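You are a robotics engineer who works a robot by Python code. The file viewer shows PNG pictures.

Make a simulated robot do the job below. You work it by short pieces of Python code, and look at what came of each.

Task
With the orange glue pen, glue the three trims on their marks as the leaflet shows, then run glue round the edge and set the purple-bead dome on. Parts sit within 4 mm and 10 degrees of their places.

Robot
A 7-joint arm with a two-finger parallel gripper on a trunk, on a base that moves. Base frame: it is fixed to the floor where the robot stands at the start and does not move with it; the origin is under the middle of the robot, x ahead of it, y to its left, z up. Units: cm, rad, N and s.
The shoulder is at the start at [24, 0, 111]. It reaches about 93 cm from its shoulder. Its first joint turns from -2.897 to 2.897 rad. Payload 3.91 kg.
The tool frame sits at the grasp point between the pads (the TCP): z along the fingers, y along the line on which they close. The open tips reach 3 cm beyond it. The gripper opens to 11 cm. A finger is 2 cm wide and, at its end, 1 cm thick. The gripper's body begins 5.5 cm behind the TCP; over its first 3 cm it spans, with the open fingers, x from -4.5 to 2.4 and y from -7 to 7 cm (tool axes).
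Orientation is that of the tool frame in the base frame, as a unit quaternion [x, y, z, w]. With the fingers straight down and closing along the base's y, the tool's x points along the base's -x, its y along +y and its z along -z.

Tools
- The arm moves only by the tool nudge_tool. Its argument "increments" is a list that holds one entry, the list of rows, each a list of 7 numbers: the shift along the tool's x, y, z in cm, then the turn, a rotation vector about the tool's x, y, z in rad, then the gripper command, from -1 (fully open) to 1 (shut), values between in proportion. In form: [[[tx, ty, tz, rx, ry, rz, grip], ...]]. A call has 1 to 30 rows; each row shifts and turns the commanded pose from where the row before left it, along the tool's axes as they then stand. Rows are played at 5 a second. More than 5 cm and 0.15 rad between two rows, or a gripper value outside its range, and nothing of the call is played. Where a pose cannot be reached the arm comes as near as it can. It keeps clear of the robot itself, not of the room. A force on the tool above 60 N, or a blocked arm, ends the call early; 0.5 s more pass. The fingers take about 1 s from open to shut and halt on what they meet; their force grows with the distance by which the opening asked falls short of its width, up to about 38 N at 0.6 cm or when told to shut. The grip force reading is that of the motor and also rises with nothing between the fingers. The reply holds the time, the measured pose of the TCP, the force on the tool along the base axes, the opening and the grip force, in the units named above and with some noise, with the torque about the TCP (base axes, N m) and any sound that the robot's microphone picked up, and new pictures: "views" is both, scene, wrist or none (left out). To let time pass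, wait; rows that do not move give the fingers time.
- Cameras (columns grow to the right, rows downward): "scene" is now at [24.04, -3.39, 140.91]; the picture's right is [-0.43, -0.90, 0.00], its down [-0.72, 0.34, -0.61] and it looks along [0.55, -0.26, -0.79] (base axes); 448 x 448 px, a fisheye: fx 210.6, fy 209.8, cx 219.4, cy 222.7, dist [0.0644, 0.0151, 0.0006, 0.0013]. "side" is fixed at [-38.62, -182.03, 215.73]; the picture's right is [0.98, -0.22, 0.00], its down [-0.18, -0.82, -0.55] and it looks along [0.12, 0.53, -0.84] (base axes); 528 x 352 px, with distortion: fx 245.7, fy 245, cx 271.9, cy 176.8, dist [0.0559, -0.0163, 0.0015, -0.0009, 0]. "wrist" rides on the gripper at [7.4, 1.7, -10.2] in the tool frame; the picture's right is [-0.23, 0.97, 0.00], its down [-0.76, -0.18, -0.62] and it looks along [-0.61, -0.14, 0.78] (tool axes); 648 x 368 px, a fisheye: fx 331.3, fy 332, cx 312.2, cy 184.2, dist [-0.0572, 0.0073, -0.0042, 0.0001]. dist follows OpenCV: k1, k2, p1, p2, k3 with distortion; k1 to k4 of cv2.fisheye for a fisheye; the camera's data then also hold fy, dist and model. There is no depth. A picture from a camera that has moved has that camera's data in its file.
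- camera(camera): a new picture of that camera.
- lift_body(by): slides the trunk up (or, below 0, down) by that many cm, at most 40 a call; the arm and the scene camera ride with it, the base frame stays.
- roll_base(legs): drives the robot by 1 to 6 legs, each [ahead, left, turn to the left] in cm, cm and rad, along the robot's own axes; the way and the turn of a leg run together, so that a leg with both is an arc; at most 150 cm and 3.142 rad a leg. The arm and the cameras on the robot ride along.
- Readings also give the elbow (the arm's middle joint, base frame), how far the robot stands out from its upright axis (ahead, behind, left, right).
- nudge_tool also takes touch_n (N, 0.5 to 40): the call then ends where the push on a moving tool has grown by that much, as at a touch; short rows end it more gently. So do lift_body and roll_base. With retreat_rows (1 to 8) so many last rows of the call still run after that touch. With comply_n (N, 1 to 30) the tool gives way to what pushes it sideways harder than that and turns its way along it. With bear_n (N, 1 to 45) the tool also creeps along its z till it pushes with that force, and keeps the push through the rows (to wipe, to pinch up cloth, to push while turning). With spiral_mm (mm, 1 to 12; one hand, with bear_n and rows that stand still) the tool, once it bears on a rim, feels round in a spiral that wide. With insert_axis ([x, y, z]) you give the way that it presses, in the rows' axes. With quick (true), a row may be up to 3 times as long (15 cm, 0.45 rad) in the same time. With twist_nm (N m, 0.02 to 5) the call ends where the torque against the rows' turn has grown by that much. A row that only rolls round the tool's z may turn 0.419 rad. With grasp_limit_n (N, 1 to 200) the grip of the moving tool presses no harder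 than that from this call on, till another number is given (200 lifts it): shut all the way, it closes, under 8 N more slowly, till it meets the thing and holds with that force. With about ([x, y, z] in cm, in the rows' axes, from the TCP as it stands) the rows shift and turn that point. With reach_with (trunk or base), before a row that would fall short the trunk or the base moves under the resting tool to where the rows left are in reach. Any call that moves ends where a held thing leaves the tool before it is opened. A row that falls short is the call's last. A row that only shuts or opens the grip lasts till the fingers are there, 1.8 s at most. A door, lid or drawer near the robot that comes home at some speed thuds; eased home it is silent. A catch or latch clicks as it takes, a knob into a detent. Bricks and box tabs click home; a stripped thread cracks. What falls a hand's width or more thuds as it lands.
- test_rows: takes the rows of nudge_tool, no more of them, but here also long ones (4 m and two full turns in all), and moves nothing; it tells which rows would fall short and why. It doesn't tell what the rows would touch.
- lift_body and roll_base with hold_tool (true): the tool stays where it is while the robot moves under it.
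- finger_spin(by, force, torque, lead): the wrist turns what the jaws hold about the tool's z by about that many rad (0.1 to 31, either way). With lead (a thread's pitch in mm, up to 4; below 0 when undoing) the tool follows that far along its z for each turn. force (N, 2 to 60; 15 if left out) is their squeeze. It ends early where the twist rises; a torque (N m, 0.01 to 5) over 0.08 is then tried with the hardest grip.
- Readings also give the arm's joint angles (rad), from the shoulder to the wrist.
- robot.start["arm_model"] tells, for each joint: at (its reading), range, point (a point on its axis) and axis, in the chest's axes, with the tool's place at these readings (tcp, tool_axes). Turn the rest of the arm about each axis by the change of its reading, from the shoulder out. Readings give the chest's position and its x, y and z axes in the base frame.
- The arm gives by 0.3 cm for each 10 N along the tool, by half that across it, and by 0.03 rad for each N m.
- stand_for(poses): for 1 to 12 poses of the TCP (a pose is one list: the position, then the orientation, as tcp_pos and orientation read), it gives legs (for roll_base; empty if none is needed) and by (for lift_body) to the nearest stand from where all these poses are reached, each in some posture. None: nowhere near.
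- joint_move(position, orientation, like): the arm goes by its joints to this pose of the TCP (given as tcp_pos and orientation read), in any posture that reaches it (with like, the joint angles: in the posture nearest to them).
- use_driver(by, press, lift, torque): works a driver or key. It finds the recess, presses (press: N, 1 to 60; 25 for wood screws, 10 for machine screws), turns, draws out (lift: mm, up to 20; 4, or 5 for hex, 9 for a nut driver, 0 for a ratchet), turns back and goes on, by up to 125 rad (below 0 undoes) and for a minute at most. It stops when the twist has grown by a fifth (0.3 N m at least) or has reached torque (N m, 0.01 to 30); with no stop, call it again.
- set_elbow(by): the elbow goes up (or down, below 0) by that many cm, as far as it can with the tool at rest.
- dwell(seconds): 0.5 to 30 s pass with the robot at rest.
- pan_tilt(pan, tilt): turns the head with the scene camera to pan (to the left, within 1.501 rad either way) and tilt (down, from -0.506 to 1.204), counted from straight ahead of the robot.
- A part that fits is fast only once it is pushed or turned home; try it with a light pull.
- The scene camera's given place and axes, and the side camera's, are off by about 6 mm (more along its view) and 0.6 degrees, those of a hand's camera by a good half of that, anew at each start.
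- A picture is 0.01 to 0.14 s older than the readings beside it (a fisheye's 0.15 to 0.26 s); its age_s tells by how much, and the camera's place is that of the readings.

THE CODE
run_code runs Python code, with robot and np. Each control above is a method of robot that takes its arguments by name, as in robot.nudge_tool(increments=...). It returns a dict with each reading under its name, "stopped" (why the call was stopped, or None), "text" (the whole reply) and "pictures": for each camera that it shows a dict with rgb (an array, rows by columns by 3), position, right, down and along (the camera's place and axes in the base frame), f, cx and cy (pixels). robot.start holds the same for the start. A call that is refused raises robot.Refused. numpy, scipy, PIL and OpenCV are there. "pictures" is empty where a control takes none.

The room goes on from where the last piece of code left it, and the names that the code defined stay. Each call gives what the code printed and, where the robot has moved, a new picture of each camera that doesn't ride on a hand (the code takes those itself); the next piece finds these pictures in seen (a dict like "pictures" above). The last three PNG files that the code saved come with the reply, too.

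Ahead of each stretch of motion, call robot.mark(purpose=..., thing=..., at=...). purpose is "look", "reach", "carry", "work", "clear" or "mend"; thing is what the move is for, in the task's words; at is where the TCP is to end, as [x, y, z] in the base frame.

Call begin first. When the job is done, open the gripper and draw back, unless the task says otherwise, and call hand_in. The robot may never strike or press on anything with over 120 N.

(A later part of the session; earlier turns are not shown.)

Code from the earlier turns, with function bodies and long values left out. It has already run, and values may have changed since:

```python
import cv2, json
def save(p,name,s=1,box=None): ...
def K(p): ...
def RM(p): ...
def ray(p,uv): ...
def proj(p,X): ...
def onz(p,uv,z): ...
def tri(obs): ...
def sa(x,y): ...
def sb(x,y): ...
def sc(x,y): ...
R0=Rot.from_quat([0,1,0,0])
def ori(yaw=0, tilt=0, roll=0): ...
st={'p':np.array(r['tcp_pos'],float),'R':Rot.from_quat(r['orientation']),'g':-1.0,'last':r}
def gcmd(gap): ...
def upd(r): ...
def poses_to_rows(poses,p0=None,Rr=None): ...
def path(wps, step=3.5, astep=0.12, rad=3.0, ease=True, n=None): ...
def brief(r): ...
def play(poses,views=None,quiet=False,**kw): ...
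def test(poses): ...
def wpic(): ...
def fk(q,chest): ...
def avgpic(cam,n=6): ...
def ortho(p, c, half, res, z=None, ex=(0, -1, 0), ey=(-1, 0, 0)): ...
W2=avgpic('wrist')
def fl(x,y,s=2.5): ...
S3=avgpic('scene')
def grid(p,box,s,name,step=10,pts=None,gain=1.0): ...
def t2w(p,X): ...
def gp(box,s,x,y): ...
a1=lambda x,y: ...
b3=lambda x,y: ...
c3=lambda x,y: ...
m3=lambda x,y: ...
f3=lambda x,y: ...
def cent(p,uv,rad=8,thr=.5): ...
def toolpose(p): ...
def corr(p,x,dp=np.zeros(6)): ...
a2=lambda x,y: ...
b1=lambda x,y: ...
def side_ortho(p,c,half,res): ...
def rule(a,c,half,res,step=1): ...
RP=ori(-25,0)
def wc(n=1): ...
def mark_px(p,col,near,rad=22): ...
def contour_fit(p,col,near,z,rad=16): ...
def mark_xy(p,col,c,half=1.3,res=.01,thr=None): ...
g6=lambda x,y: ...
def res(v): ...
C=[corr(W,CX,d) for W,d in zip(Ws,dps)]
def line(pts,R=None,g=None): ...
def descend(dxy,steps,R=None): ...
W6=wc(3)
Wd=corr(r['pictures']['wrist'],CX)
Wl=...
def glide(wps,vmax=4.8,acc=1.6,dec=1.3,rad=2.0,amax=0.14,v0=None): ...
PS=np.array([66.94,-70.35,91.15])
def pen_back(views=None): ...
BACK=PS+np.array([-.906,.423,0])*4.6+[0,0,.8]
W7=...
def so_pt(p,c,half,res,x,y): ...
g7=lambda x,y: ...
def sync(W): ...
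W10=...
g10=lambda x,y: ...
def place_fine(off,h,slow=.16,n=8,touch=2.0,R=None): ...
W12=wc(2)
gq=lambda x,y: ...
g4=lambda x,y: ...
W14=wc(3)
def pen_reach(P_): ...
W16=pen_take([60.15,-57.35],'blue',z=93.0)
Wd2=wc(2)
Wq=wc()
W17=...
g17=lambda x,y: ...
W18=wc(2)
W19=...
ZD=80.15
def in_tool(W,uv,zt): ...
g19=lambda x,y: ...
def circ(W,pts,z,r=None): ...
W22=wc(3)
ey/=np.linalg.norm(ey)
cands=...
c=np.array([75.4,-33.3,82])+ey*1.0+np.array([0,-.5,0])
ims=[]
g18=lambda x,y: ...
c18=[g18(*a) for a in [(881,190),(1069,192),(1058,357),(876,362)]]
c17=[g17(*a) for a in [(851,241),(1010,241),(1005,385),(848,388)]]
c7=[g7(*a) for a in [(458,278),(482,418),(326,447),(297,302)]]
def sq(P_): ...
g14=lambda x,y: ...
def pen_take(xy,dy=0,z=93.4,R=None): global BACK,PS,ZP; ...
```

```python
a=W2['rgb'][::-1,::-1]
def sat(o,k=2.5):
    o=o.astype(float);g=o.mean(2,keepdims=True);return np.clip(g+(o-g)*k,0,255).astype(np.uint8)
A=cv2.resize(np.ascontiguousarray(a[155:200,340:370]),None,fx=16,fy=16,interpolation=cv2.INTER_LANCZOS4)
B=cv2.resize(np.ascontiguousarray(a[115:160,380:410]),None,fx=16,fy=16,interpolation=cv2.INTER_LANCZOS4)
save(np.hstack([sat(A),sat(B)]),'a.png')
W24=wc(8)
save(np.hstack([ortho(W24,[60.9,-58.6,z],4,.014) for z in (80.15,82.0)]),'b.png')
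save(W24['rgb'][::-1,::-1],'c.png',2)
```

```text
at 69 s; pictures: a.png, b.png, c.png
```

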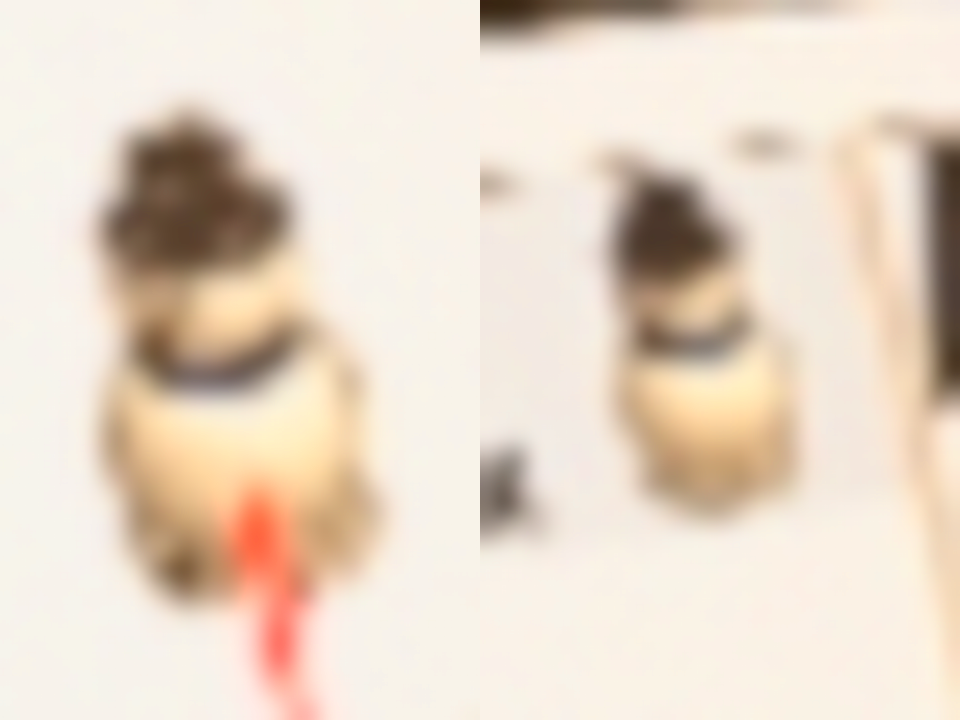

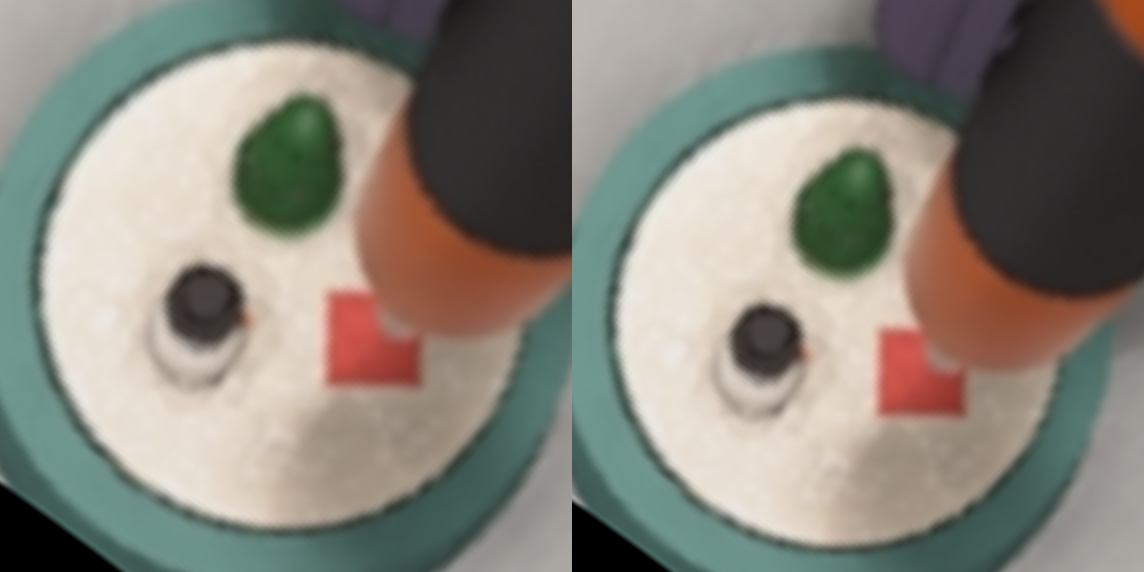

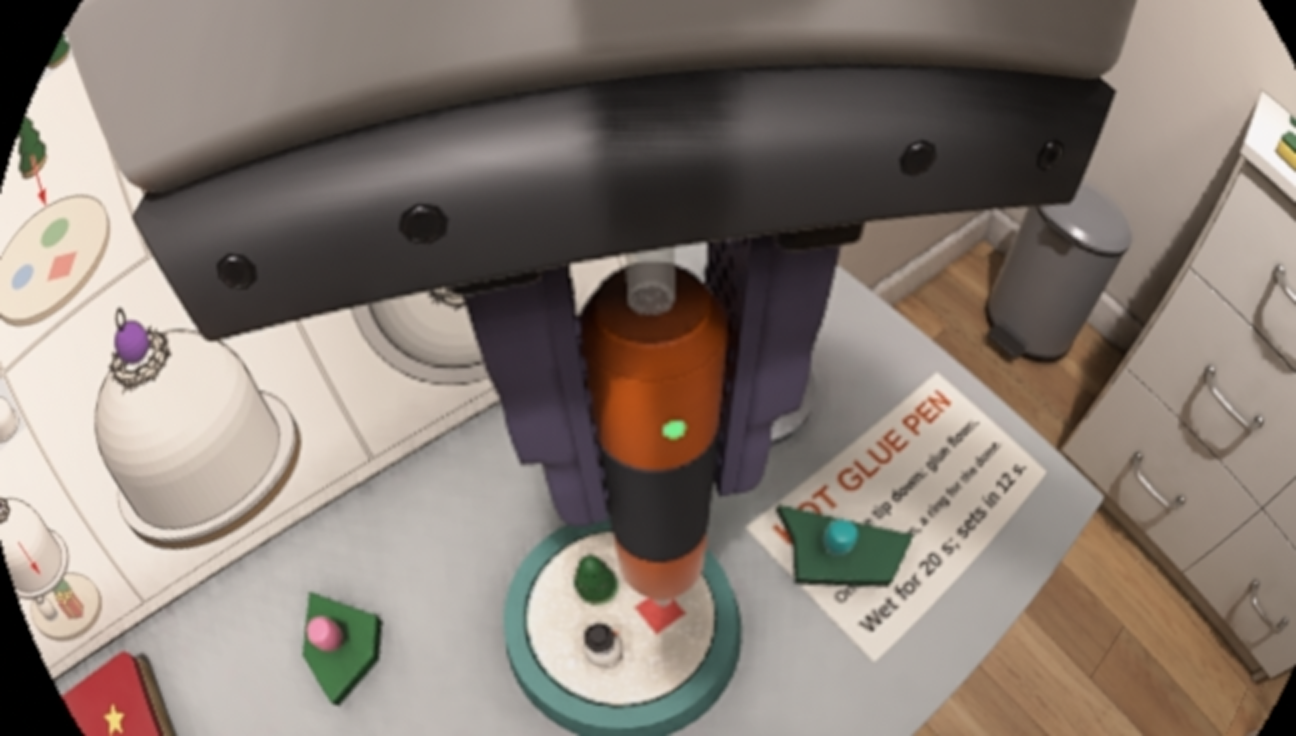

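```python
robot.mark(purpose="work",thing="glue dot on the red mark",at=[60.2,-59.9,91.5])
d=st['R'].apply([-.12,.13,0])
r=play(descend(d[:2],[.45,.4,.3,.2]+[.14]*9),touch_n=2.5,views='wrist')
T0=r['time_s'];Wd3=wc(2);print(Wd3['tcp'])
grid(Wd3,(250,0,390,130),8,'c.png')
```

```text
{'stopped': "stopped in row 8: the force on the tool changed by as much as was asked; the commanded pose now lies on the row's line, as far along as the tool got", 'time_s': 70.7, 'tcp_pos': [60.34, -59.91, 91.47], 'orientation': [0.217, 0.976, -0.001, 0.0], 'force': [0.5, 0.0, 0.6], 'moment': [0.0, 0.01, -0.04], 'finger_gap': 2.32, 'finger_force': 28.0, 'joint angles': [1.765, 1.667, -1.606, 2.115, -1.506, 1.492, -2.356], 'elbow': [25.47, -68.81, 114.69], 'chest position': [18.94, -32.97, 111.45]}
["joints allow a turn about the tool's z of: [5.411, -0.524]", "stopped in row 8: the force on the tool changed by as much as was asked; the commanded pose now lies on the row's line, as far along as the tool got"]
[ 60.34039476 -59.77811793  91.55704976]
at 71 s; pictures: scene, side, c.png
```

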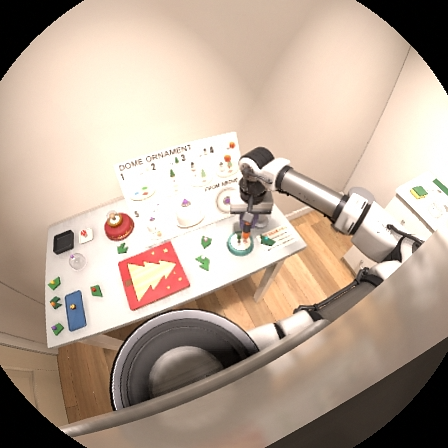

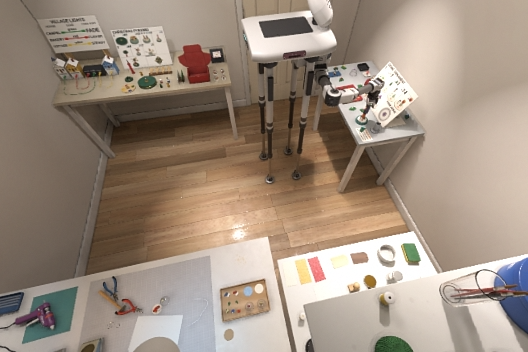

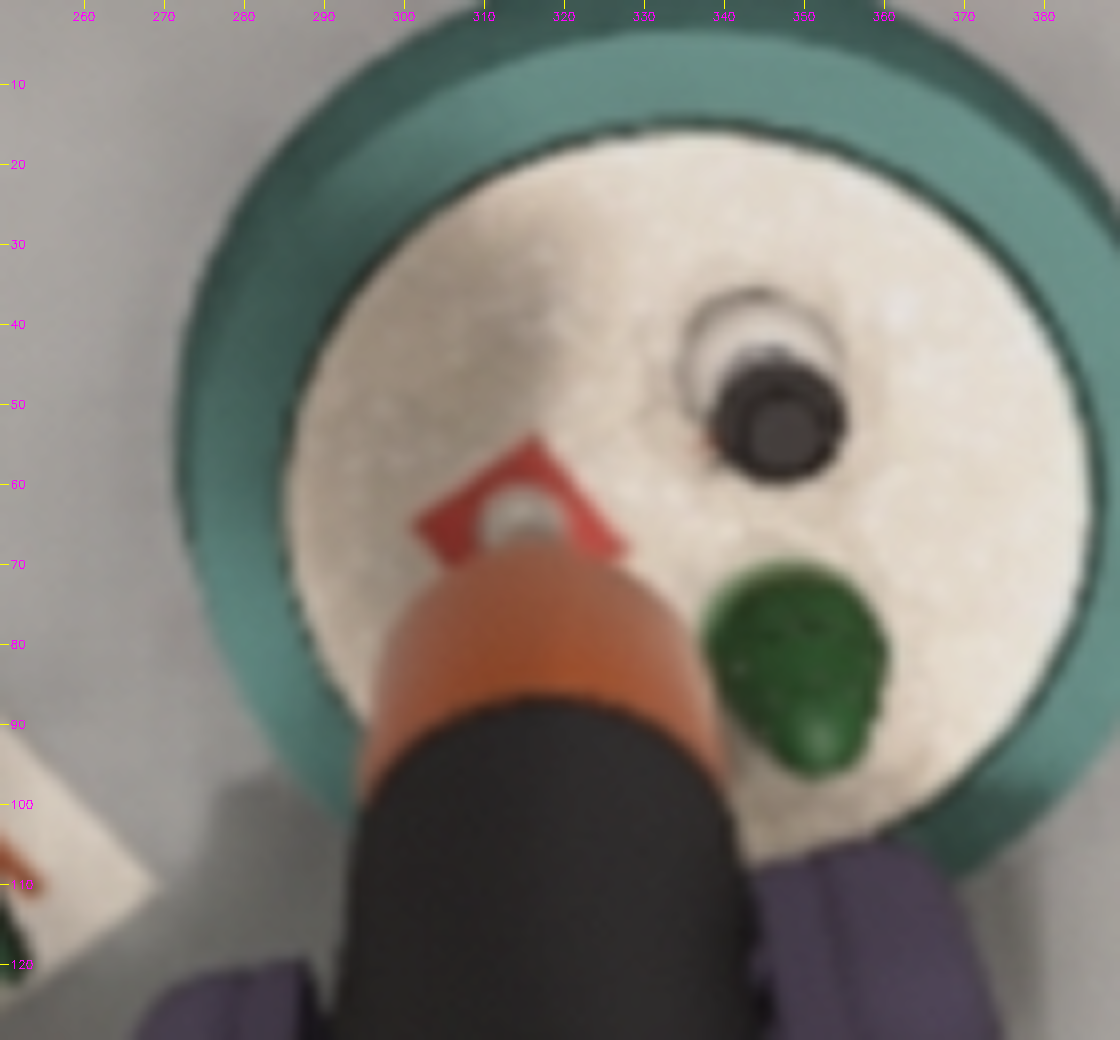

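```python
r=pen_back()
Wq=wc()
if not r['stopped'] and r['finger_gap']>3.2:
    GI=np.array([60.94,1.85,80.0]);RGi=ori(-94.2);t_=GI+RGi.apply([-.52,0,0])
    robot.mark(purpose="reach",thing="gift trim",at=[t_[0],t_[1],81.8])
    ps=glide([(BACK,RP,None,2.0),([62.5,-33,90],ori(-60),gcmd(2.7),15),([t_[0],t_[1],87.0],RGi,None,3),([t_[0],t_[1],84.1],RGi,None)],vmax=6.5,acc=1.7,dec=1.6)
    print(len(ps));r=play(ps,quick=True)
    W25=wc(4);print(W25['tcp'],W25['R'].as_quat())
    ax=proj(W25,[t2w(W25,[0,0,z]) for z in np.arange(0,8,1.)]+[GI])
    grid(W25,(260,60,380,170),9,'c.png',pts=ax,gain=1.5)
    save(W25['rgb'][::-1,::-1],'a.png',2)
    grid(Wq,(200,10,440,270),3,'b.png')
```

```text
11
{'stopped': None, 'time_s': 73.3, 'tcp_pos': [66.91, -70.18, 91.2], 'orientation': [0.217, 0.976, -0.001, 0.0], 'force': [0.2, 1.0, -0.4], 'moment': [0.03, -0.02, -0.01], 'finger_gap': 4.22, 'finger_force': 0.1, 'joint angles': [1.614, 1.639, -1.625, 1.682, -1.51, 1.51, -2.639], 'elbow': [31.05, -68.99, 113.47], 'chest position': [18.94, -32.97, 111.46]}
["joints allow a turn about the tool's z of: [5.585, -0.349]"]
16
{'stopped': None, 'time_s': 76.8, 'tcp_pos': [60.75, 1.19, 84.65], 'orientation': [0.732, 0.682, 0.001, -0.001], 'force': [0.3, 1.4, -0.7], 'moment': [0.03, -0.01, 0.0], 'finger_gap': 2.71, 'finger_force': 0.0, 'joint angles': [0.136, 1.546, -1.726, 1.916, -1.648, 1.429, 0.288], 'elbow': [64.93, -34.3, 110.18], 'chest position': [18.86, -33.02, 111.61]}
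["joints allow a turn about the tool's z of: [2.793, -3.316]"]
[60.76379121  1.37718293 84.62430159] [ 0.73142181  0.68192221  0.00088575 -0.00185955]
at 77 s; pictures: scene, side, c.png, a.png, b.png
```

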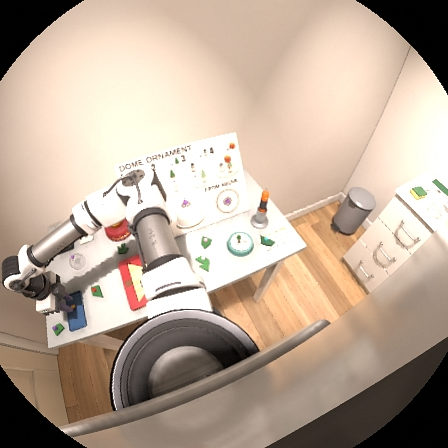

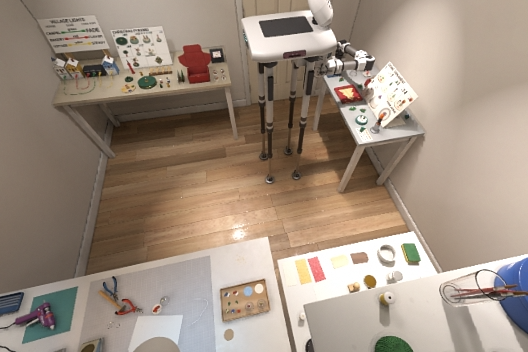

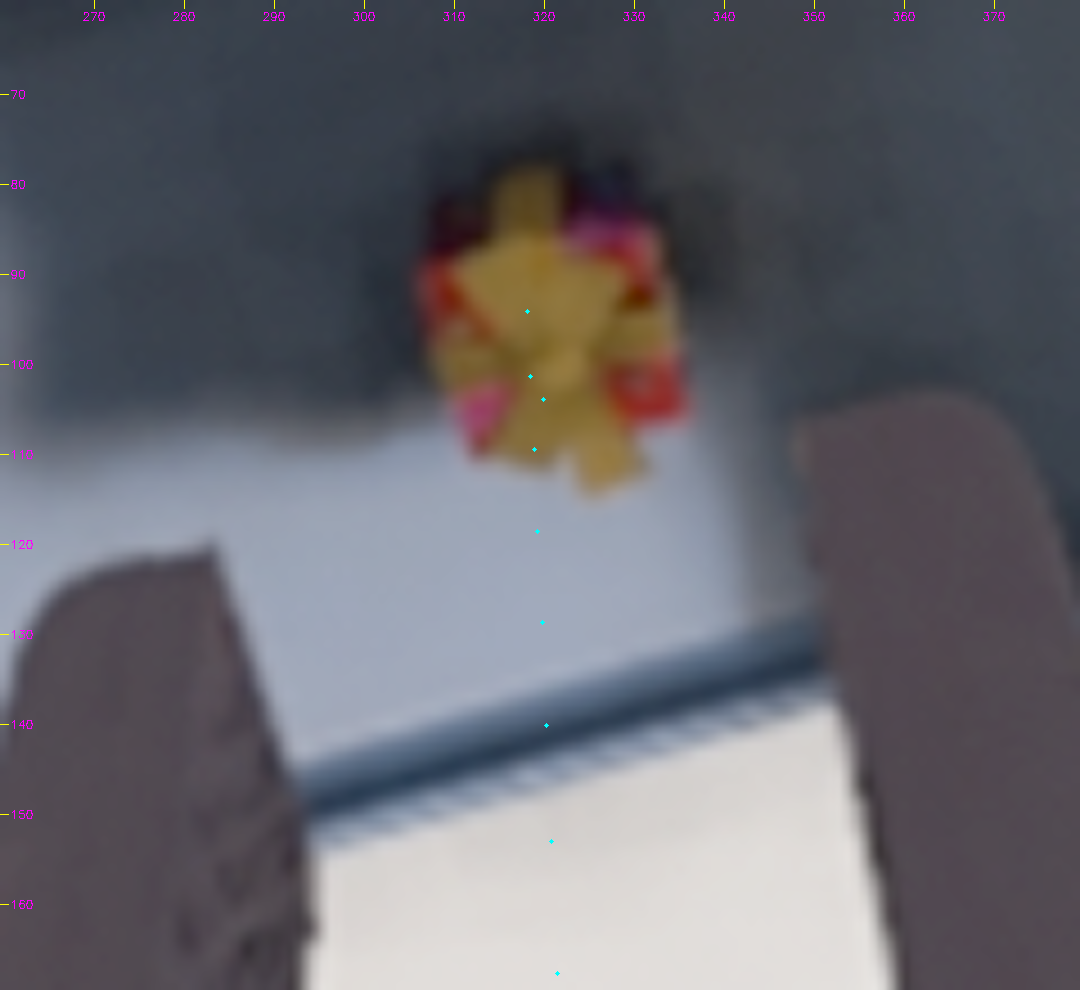

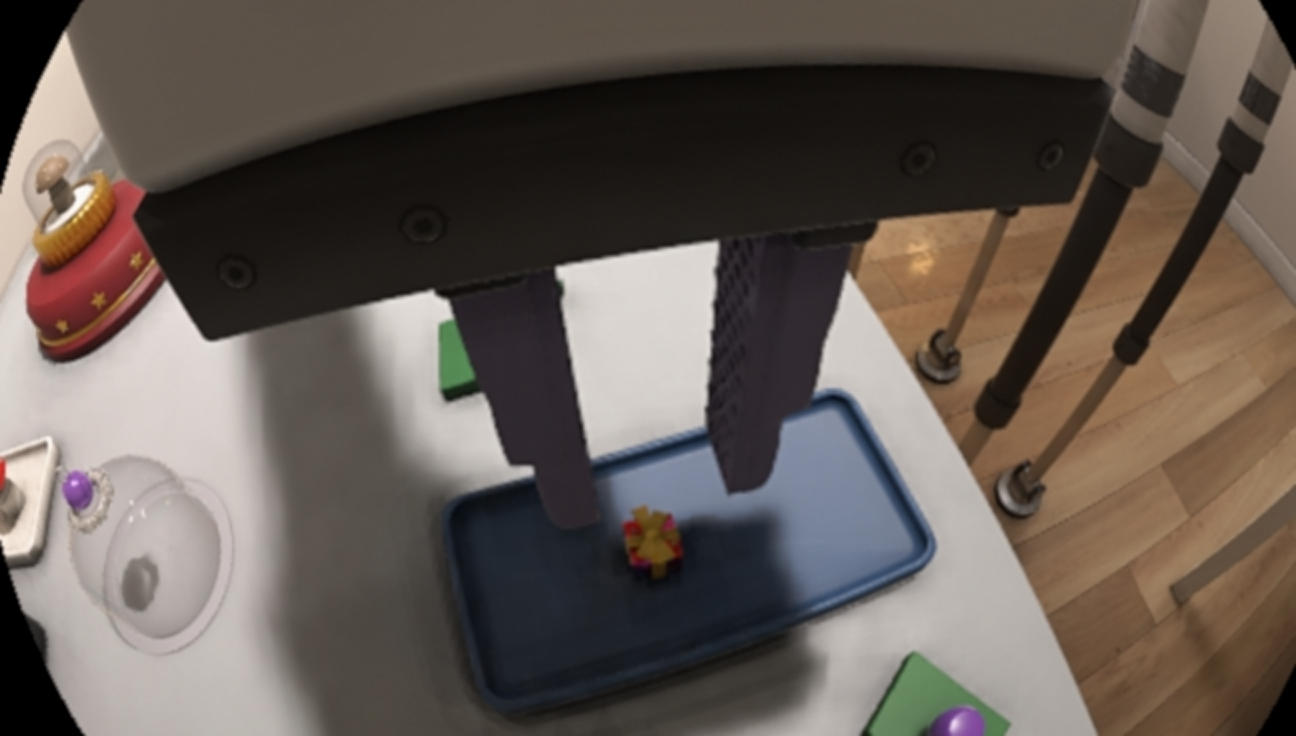

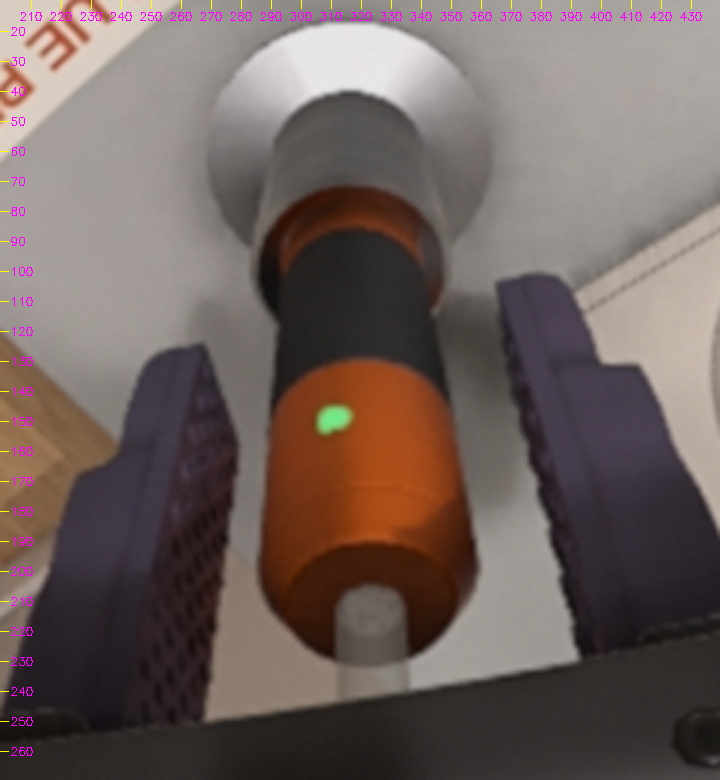

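```python
g25=lambda x,y:gp((260,60),9,x,y)
cc=[g25(*a) for a in [(415,263),(652,216),(692,416),(472,462)]]
c_,l_,a_=sq(onz(W25,cc,80.0));print(c_,l_,a_)
sync(W25)
G=np.r_[c_,81.85]+RGi.apply([-.50,0,0])
ps=glide([([G[0],G[1],83.3],RGi,None,.5),(G,RGi,None)],vmax=1.3,acc=1.0,dec=.6)
ps.append((G,RGi,1.0))
r=play(ps,grasp_limit_n=10)
W26=wc(3);print(W26['tcp'])
RR=ori(-90.6)
if 1.0<r['finger_gap']<1.6 and not r['stopped']:
    t_=np.array([60.17,-59.92,0])+RR.apply([-.55,0,0])
    robot.mark(purpose="carry",thing="gift trim",at=[t_[0],t_[1],83.5])
    p=st['p']
    ps=glide([([p[0],p[1],87.5],None,None,2.5),([62,-30,89.3],RR,None,15),([t_[0],t_[1],89.2],RR,None,2.0),([t_[0],t_[1],86.3],RR,None)],vmax=6.5,acc=1.7,dec=1.4)
    print(len(ps));r=play(ps,quick=True)
    W27=wc(3);print(W27['tcp'],W27['R'].as_quat())
    ax=proj(W27,[t2w(W27,[0,0,z]) for z in (0,1,2,3,4,5,6)])
    grid(W27,(250,20,410,170),7,'c.png',pts=ax,gain=1.2)
grid(W26,(260,80,380,190),8,'b.png',gain=1.8)
```

```text
[61.12  2.16] [1.28 1.2  1.23 1.23] -4.4
{'stopped': None, 'time_s': 79.7, 'tcp_pos': [61.19, 1.54, 81.77], 'orientation': [0.733, 0.68, 0.002, 0.0], 'force': [-0.4, 0.2, 0.1], 'moment': [-0.02, -0.01, 0.0], 'finger_gap': 1.23, 'finger_force': 10.6, 'joint angles': [0.12, 1.511, -1.775, 1.881, -1.695, 1.395, 0.283], 'elbow': [65.02, -33.89, 108.78], 'chest position': [18.86, -33.02, 111.61]}
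["joints allow a turn about the tool's z of: [2.967, -3.142]"]
[61.08218654  1.63099268 81.79762525]
15
{'stopped': None, 'time_s': 83.0, 'tcp_pos': [60.12, -60.53, 86.24], 'orientation': [0.713, 0.702, -0.003, 0.001], 'force': [0.1, 0.1, 0.3], 'moment': [0.04, -0.01, -0.01], 'finger_gap': 1.23, 'finger_force': 10.0, 'joint angles': [1.754, 1.658, -1.756, 2.098, -1.59, 1.37, -1.216], 'elbow': [25.8, -68.67, 114.4], 'chest position': [18.86, -33.02, 111.58]}
["joints allow a turn about the tool's z of: [4.189, -1.745]"]
[ 60.06493689 -60.57417223  86.42195227] [ 0.71231186  0.7018599  -0.00193709  0.00085581]
at 83 s; pictures: scene, side, c.png, b.png
```

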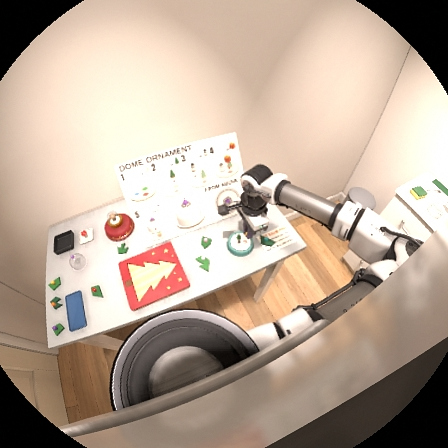

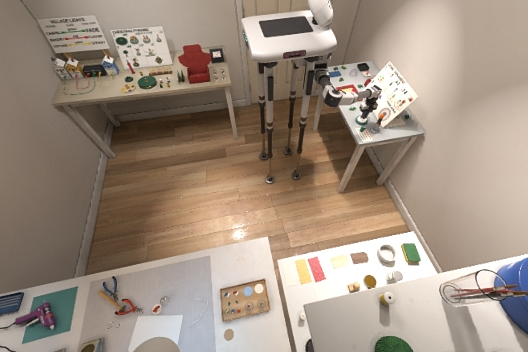

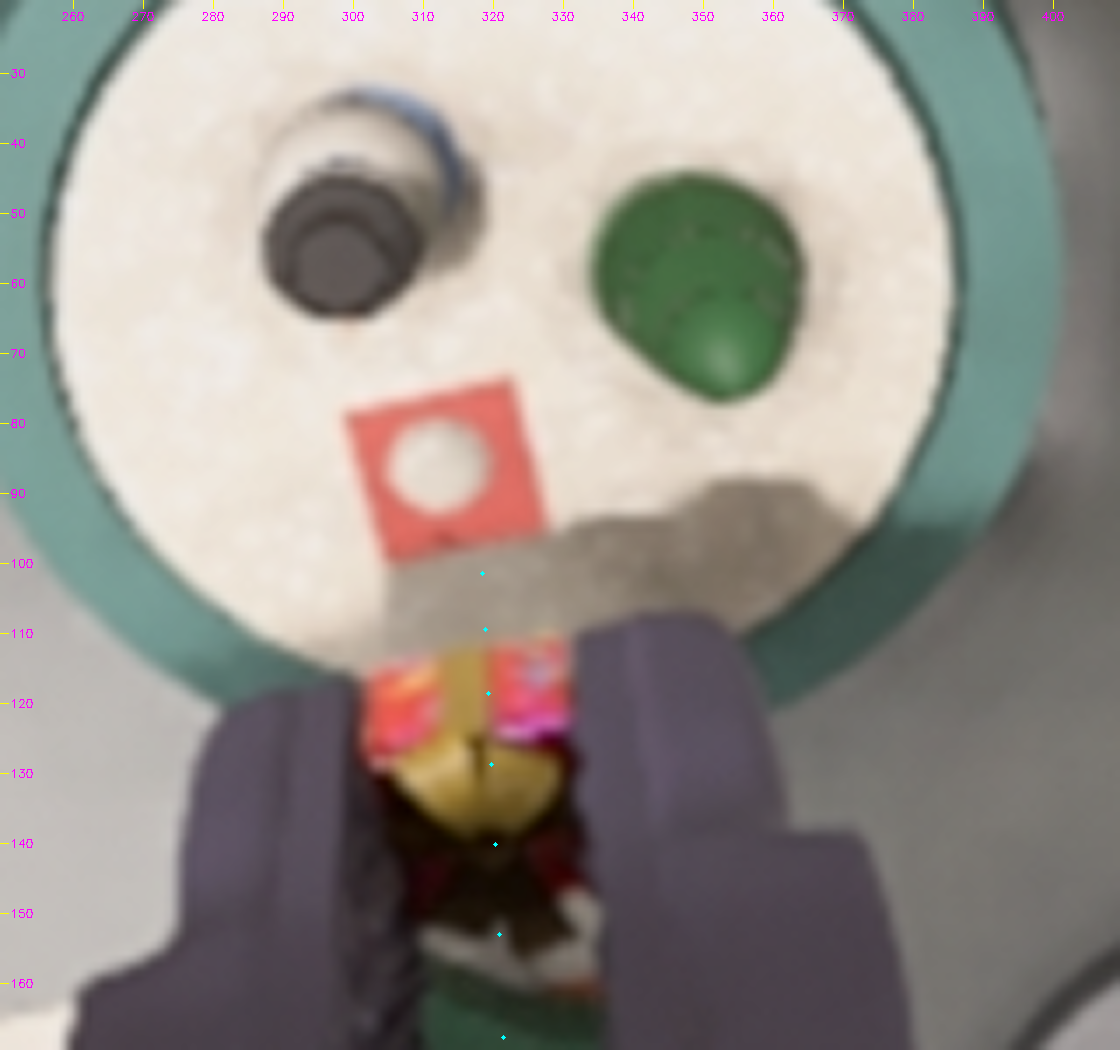

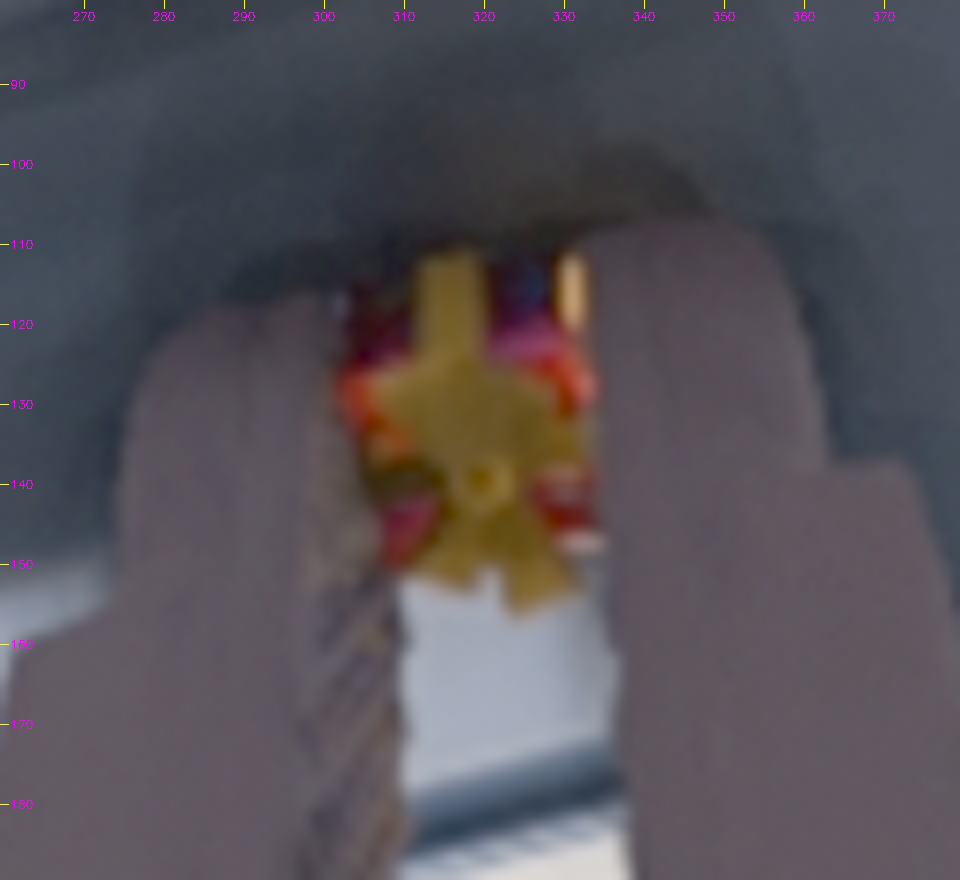

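```python
g27=lambda x,y:gp((250,20),7,x,y)
mk=onz(W27,[g27(344,413),g27(512,375),g27(551,534),g27(387,565)],ZD);cm,lm,am=sq(mk);print(cm,lm,am)
e0=in_tool(W27,g27(369,666),3.35);e1=in_tool(W27,g27(574,636),3.35);print(e0,e1)
t0=in_tool(W27,g27(364,772),1.95);t1=in_tool(W27,g27(575,737),1.95);print(t0,t1)
FT=np.array([(e0[0]+e1[0])/2-.64,(e0[1]+e1[1])/2,3.35]);print(FT)
print('tool yaw',(W27['R']*R0.inv()).as_euler('zyx',degrees=True))
off=cm-t2w(W27,FT)[:2];print(off)
tr=onz(W27,g27(698,272),ZD+.45);print('tree',tr, 'tree in tool after shift',W27['R'].inv().apply(tr-W27['tcp']-np.r_[off,0]))
```

```text
[ 59.99 -59.84] [1.28 1.35 1.28 1.31] -1.1
[ 0.70187302 -0.64028386  3.35      ] [0.60865897 0.69152005 3.35      ]
[ 0.69706481 -0.63826595  1.95      ] [0.63899635 0.62812974 1.95      ]
[0.015266   0.02561809 3.35      ]
tool yaw [-9.08467400e+01  8.92846619e-02 -2.25650503e-01]
[-0.09555741  0.73248016]
tree [ 62.13213133 -58.53950738  80.6       ] tree in tool after shift [1.35705344 2.15199422 5.81340137]
at 83 s; pictures: none, as the robot has not moved
```

```python
sync(W27);RR=ori(-93.2)
r=play(descend(off+[-.03,-.13],[.75,.8,.55,.2],R=RR))
W28=wc(3);print(W28['tcp'],(W28['R']*R0.inv()).as_euler('zyx',degrees=True))
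cs=[np.r_[t2w(W28,FT+[a,b,0])[:2],ZD] for a in(-.64,.64) for b in(-.64,.64)]
grid(W28,(270,50,390,160),9,'c.png',pts=proj(W28,cs),gain=1.2)
```

```text
{'stopped': None, 'time_s': 84.1, 'tcp_pos': [60.03, -59.87, 84.14], 'orientation': [0.725, 0.688, 0.001, 0.001], 'force': [0.5, -0.1, 0.5], 'moment': [-0.01, 0.01, -0.01], 'finger_gap': 1.23, 'finger_force': 9.7, 'joint angles': [1.749, 1.63, -1.801, 2.107, -1.637, 1.34, -1.159], 'elbow': [25.85, -69.02, 112.97], 'chest position': [18.86, -33.02, 111.58]}
["joints allow a turn about the tool's z of: [4.189, -1.745]"]
[ 59.97801534 -59.83046357  84.2287374 ] [-92.90779714  -0.1191727    0.13335235]
at 84 s; pictures: scene, side, c.png
```

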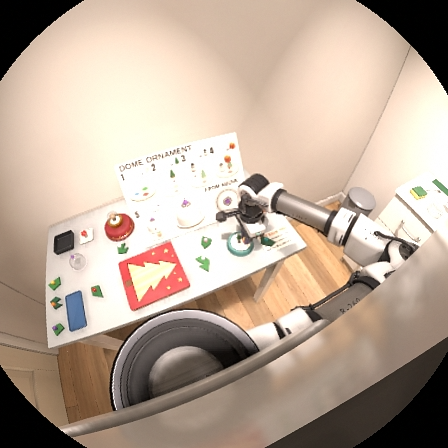

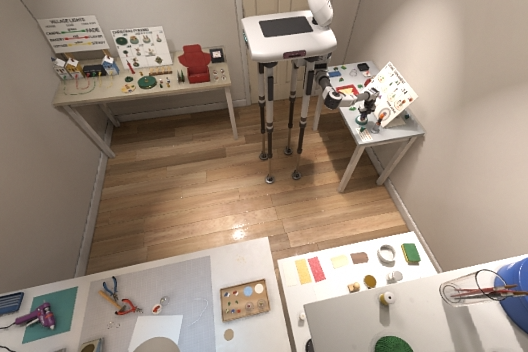

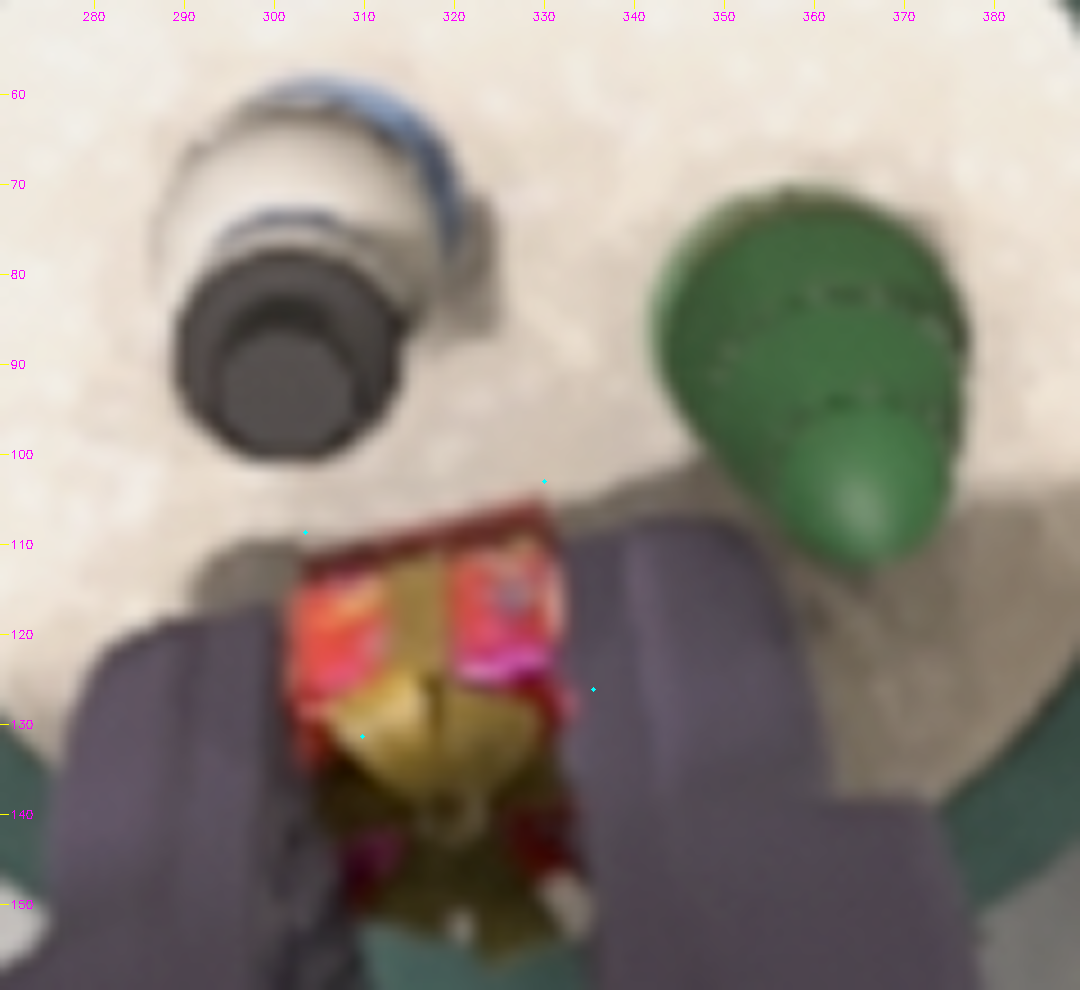

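```python
r=play(descend([-.03,-.23],[.15,.17,.17]+[.15]*6),touch_n=2.0)
print('age of dot',r['time_s']-T0+.6)
W29=wc(2);print(W29['tcp'])
if r['stopped'] and st['p'][2]<83.8:
    p=st['p']+[0,0,-.17]
    r=play(line([p,p,p,p]))
W30=wc(2);print(W30['tcp'])
grid(W30,(270,50,390,160),9,'c.png',gain=1.2)
```

```text
{'stopped': "stopped in row 6: the force on the tool changed by as much as was asked; the commanded pose now lies on the row's line, as far along as the tool got", 'time_s': 85.8, 'tcp_pos': [59.97, -60.1, 83.43], 'orientation': [0.725, 0.688, 0.001, 0.001], 'force': [0.7, -1.2, 1.2], 'moment': [-0.01, 0.0, 0.03], 'finger_gap': 1.23, 'finger_force': 10.4, 'joint angles': [1.751, 1.621, -1.815, 2.1, -1.649, 1.332, -1.166], 'elbow': [25.77, -69.28, 112.7], 'chest position': [18.86, -33.02, 111.58]}
["joints allow a turn about the tool's z of: [4.189, -1.745]", "stopped in row 6: the force on the tool changed by as much as was asked; the commanded pose now lies on the row's line, as far along as the tool got"]
age of dot 15.699999999999994
[ 59.90539721 -60.0708983   83.48245654]
{'stopped': None, 'time_s': 86.6, 'tcp_pos': [59.91, -60.28, 83.4], 'orientation': [0.725, 0.689, 0.001, 0.0], 'force': [-1.1, 0.6, 4.5], 'moment': [0.02, 0.04, 0.03], 'finger_gap': 1.23, 'finger_force': 10.7, 'joint angles': [1.747, 1.621, -1.815, 2.096, -1.649, 1.332, -1.168], 'elbow': [25.77, -69.28, 112.7], 'chest position': [18.83, -33.01, 111.59]}
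['mean force: [-1.02, 0.66, 4.68]', "joints allow a turn about the tool's z of: [4.189, -1.745]"]
[ 59.97498268 -60.04987687  83.41762775]
at 87 s; pictures: scene, side, c.png
```

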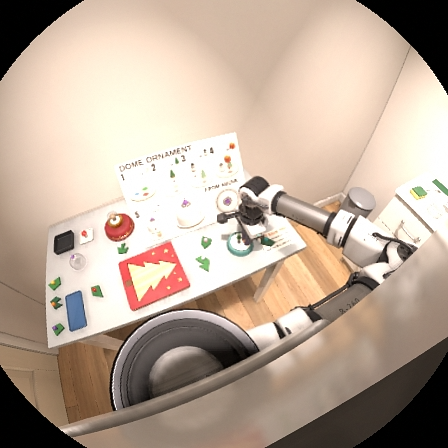

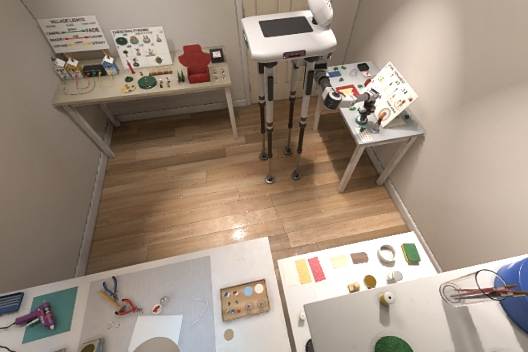

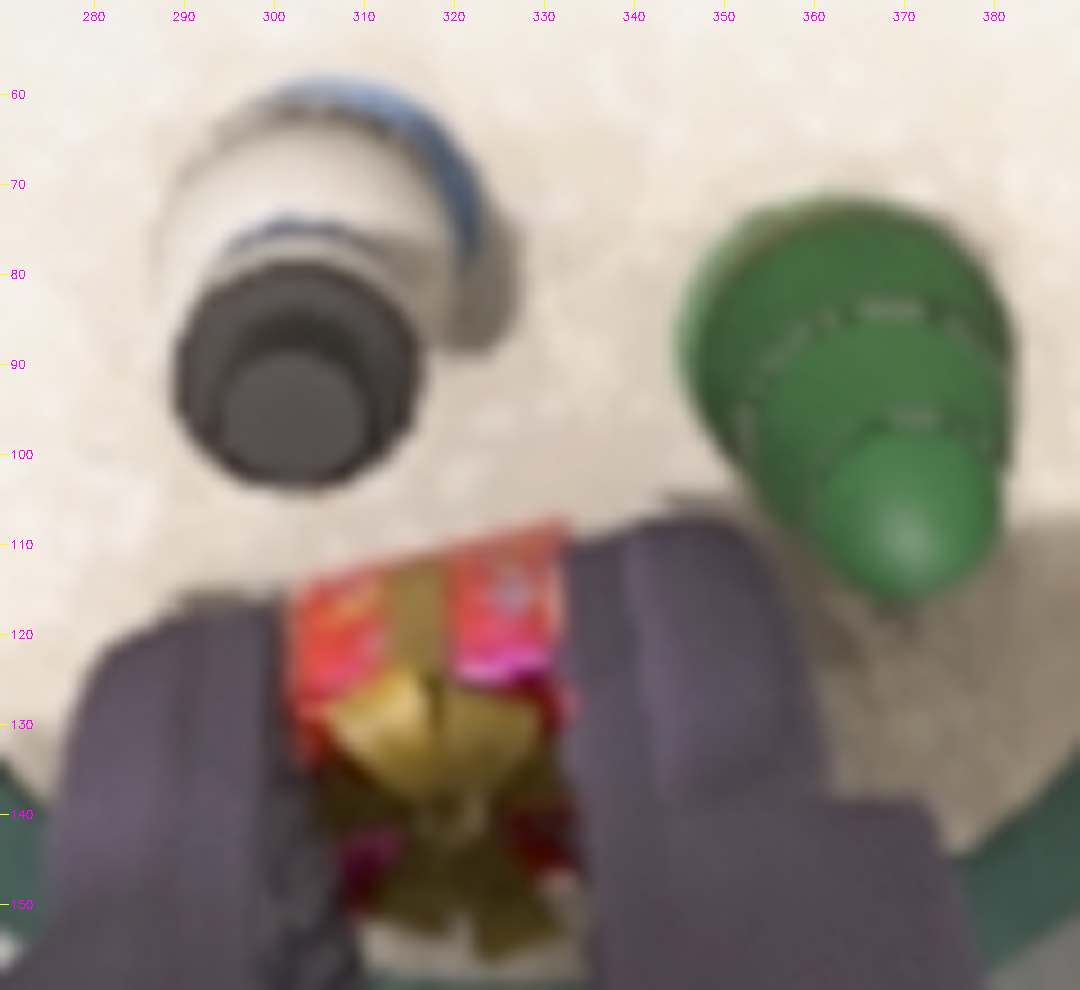

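```python
robot.mark(purpose="clear",thing="gift trim",at=[59.9,-60.5,88])
p=st['p']+[-.03,0,.15];g_=gcmd(1.9)
ps=[(p,st['R'],g_)]*2+line([p+[0,-.15,.5],p+[0,-.3,1.6],p+[0,-.35,3.3],p+[0,-.35,4.6]],g=g_)
r=play(ps)
W31=wc(5);print(W31['tcp'])
grid(W31,(240,0,410,150),7,'c.png',gain=1.1)
save(np.hstack([ortho(W25,[77,-1.2,z],6,.02) for z in (78.2,)]+[ortho(C[0],[77,-1.2,78.2],6,.02)]),'b.png')
grid(W25,(520,35,640,150),9,'a.png')
```

```text
{'stopped': None, 'time_s': 88.2, 'tcp_pos': [59.85, -60.48, 87.94], 'orientation': [0.725, 0.689, 0.002, 0.001], 'force': [-0.1, -0.1, -0.9], 'moment': [0.01, -0.04, 0.02], 'finger_gap': 1.93, 'finger_force': 0.0, 'joint angles': [1.77, 1.684, -1.723, 2.112, -1.548, 1.379, -1.189], 'elbow': [25.08, -69.04, 115.21], 'chest position': [18.86, -33.02, 111.58]}
["joints allow a turn about the tool's z of: [4.189, -1.745]"]
[ 59.8379871  -60.34416744  88.18118487]
at 88 s; pictures: scene, side, c.png, b.png, a.png
```

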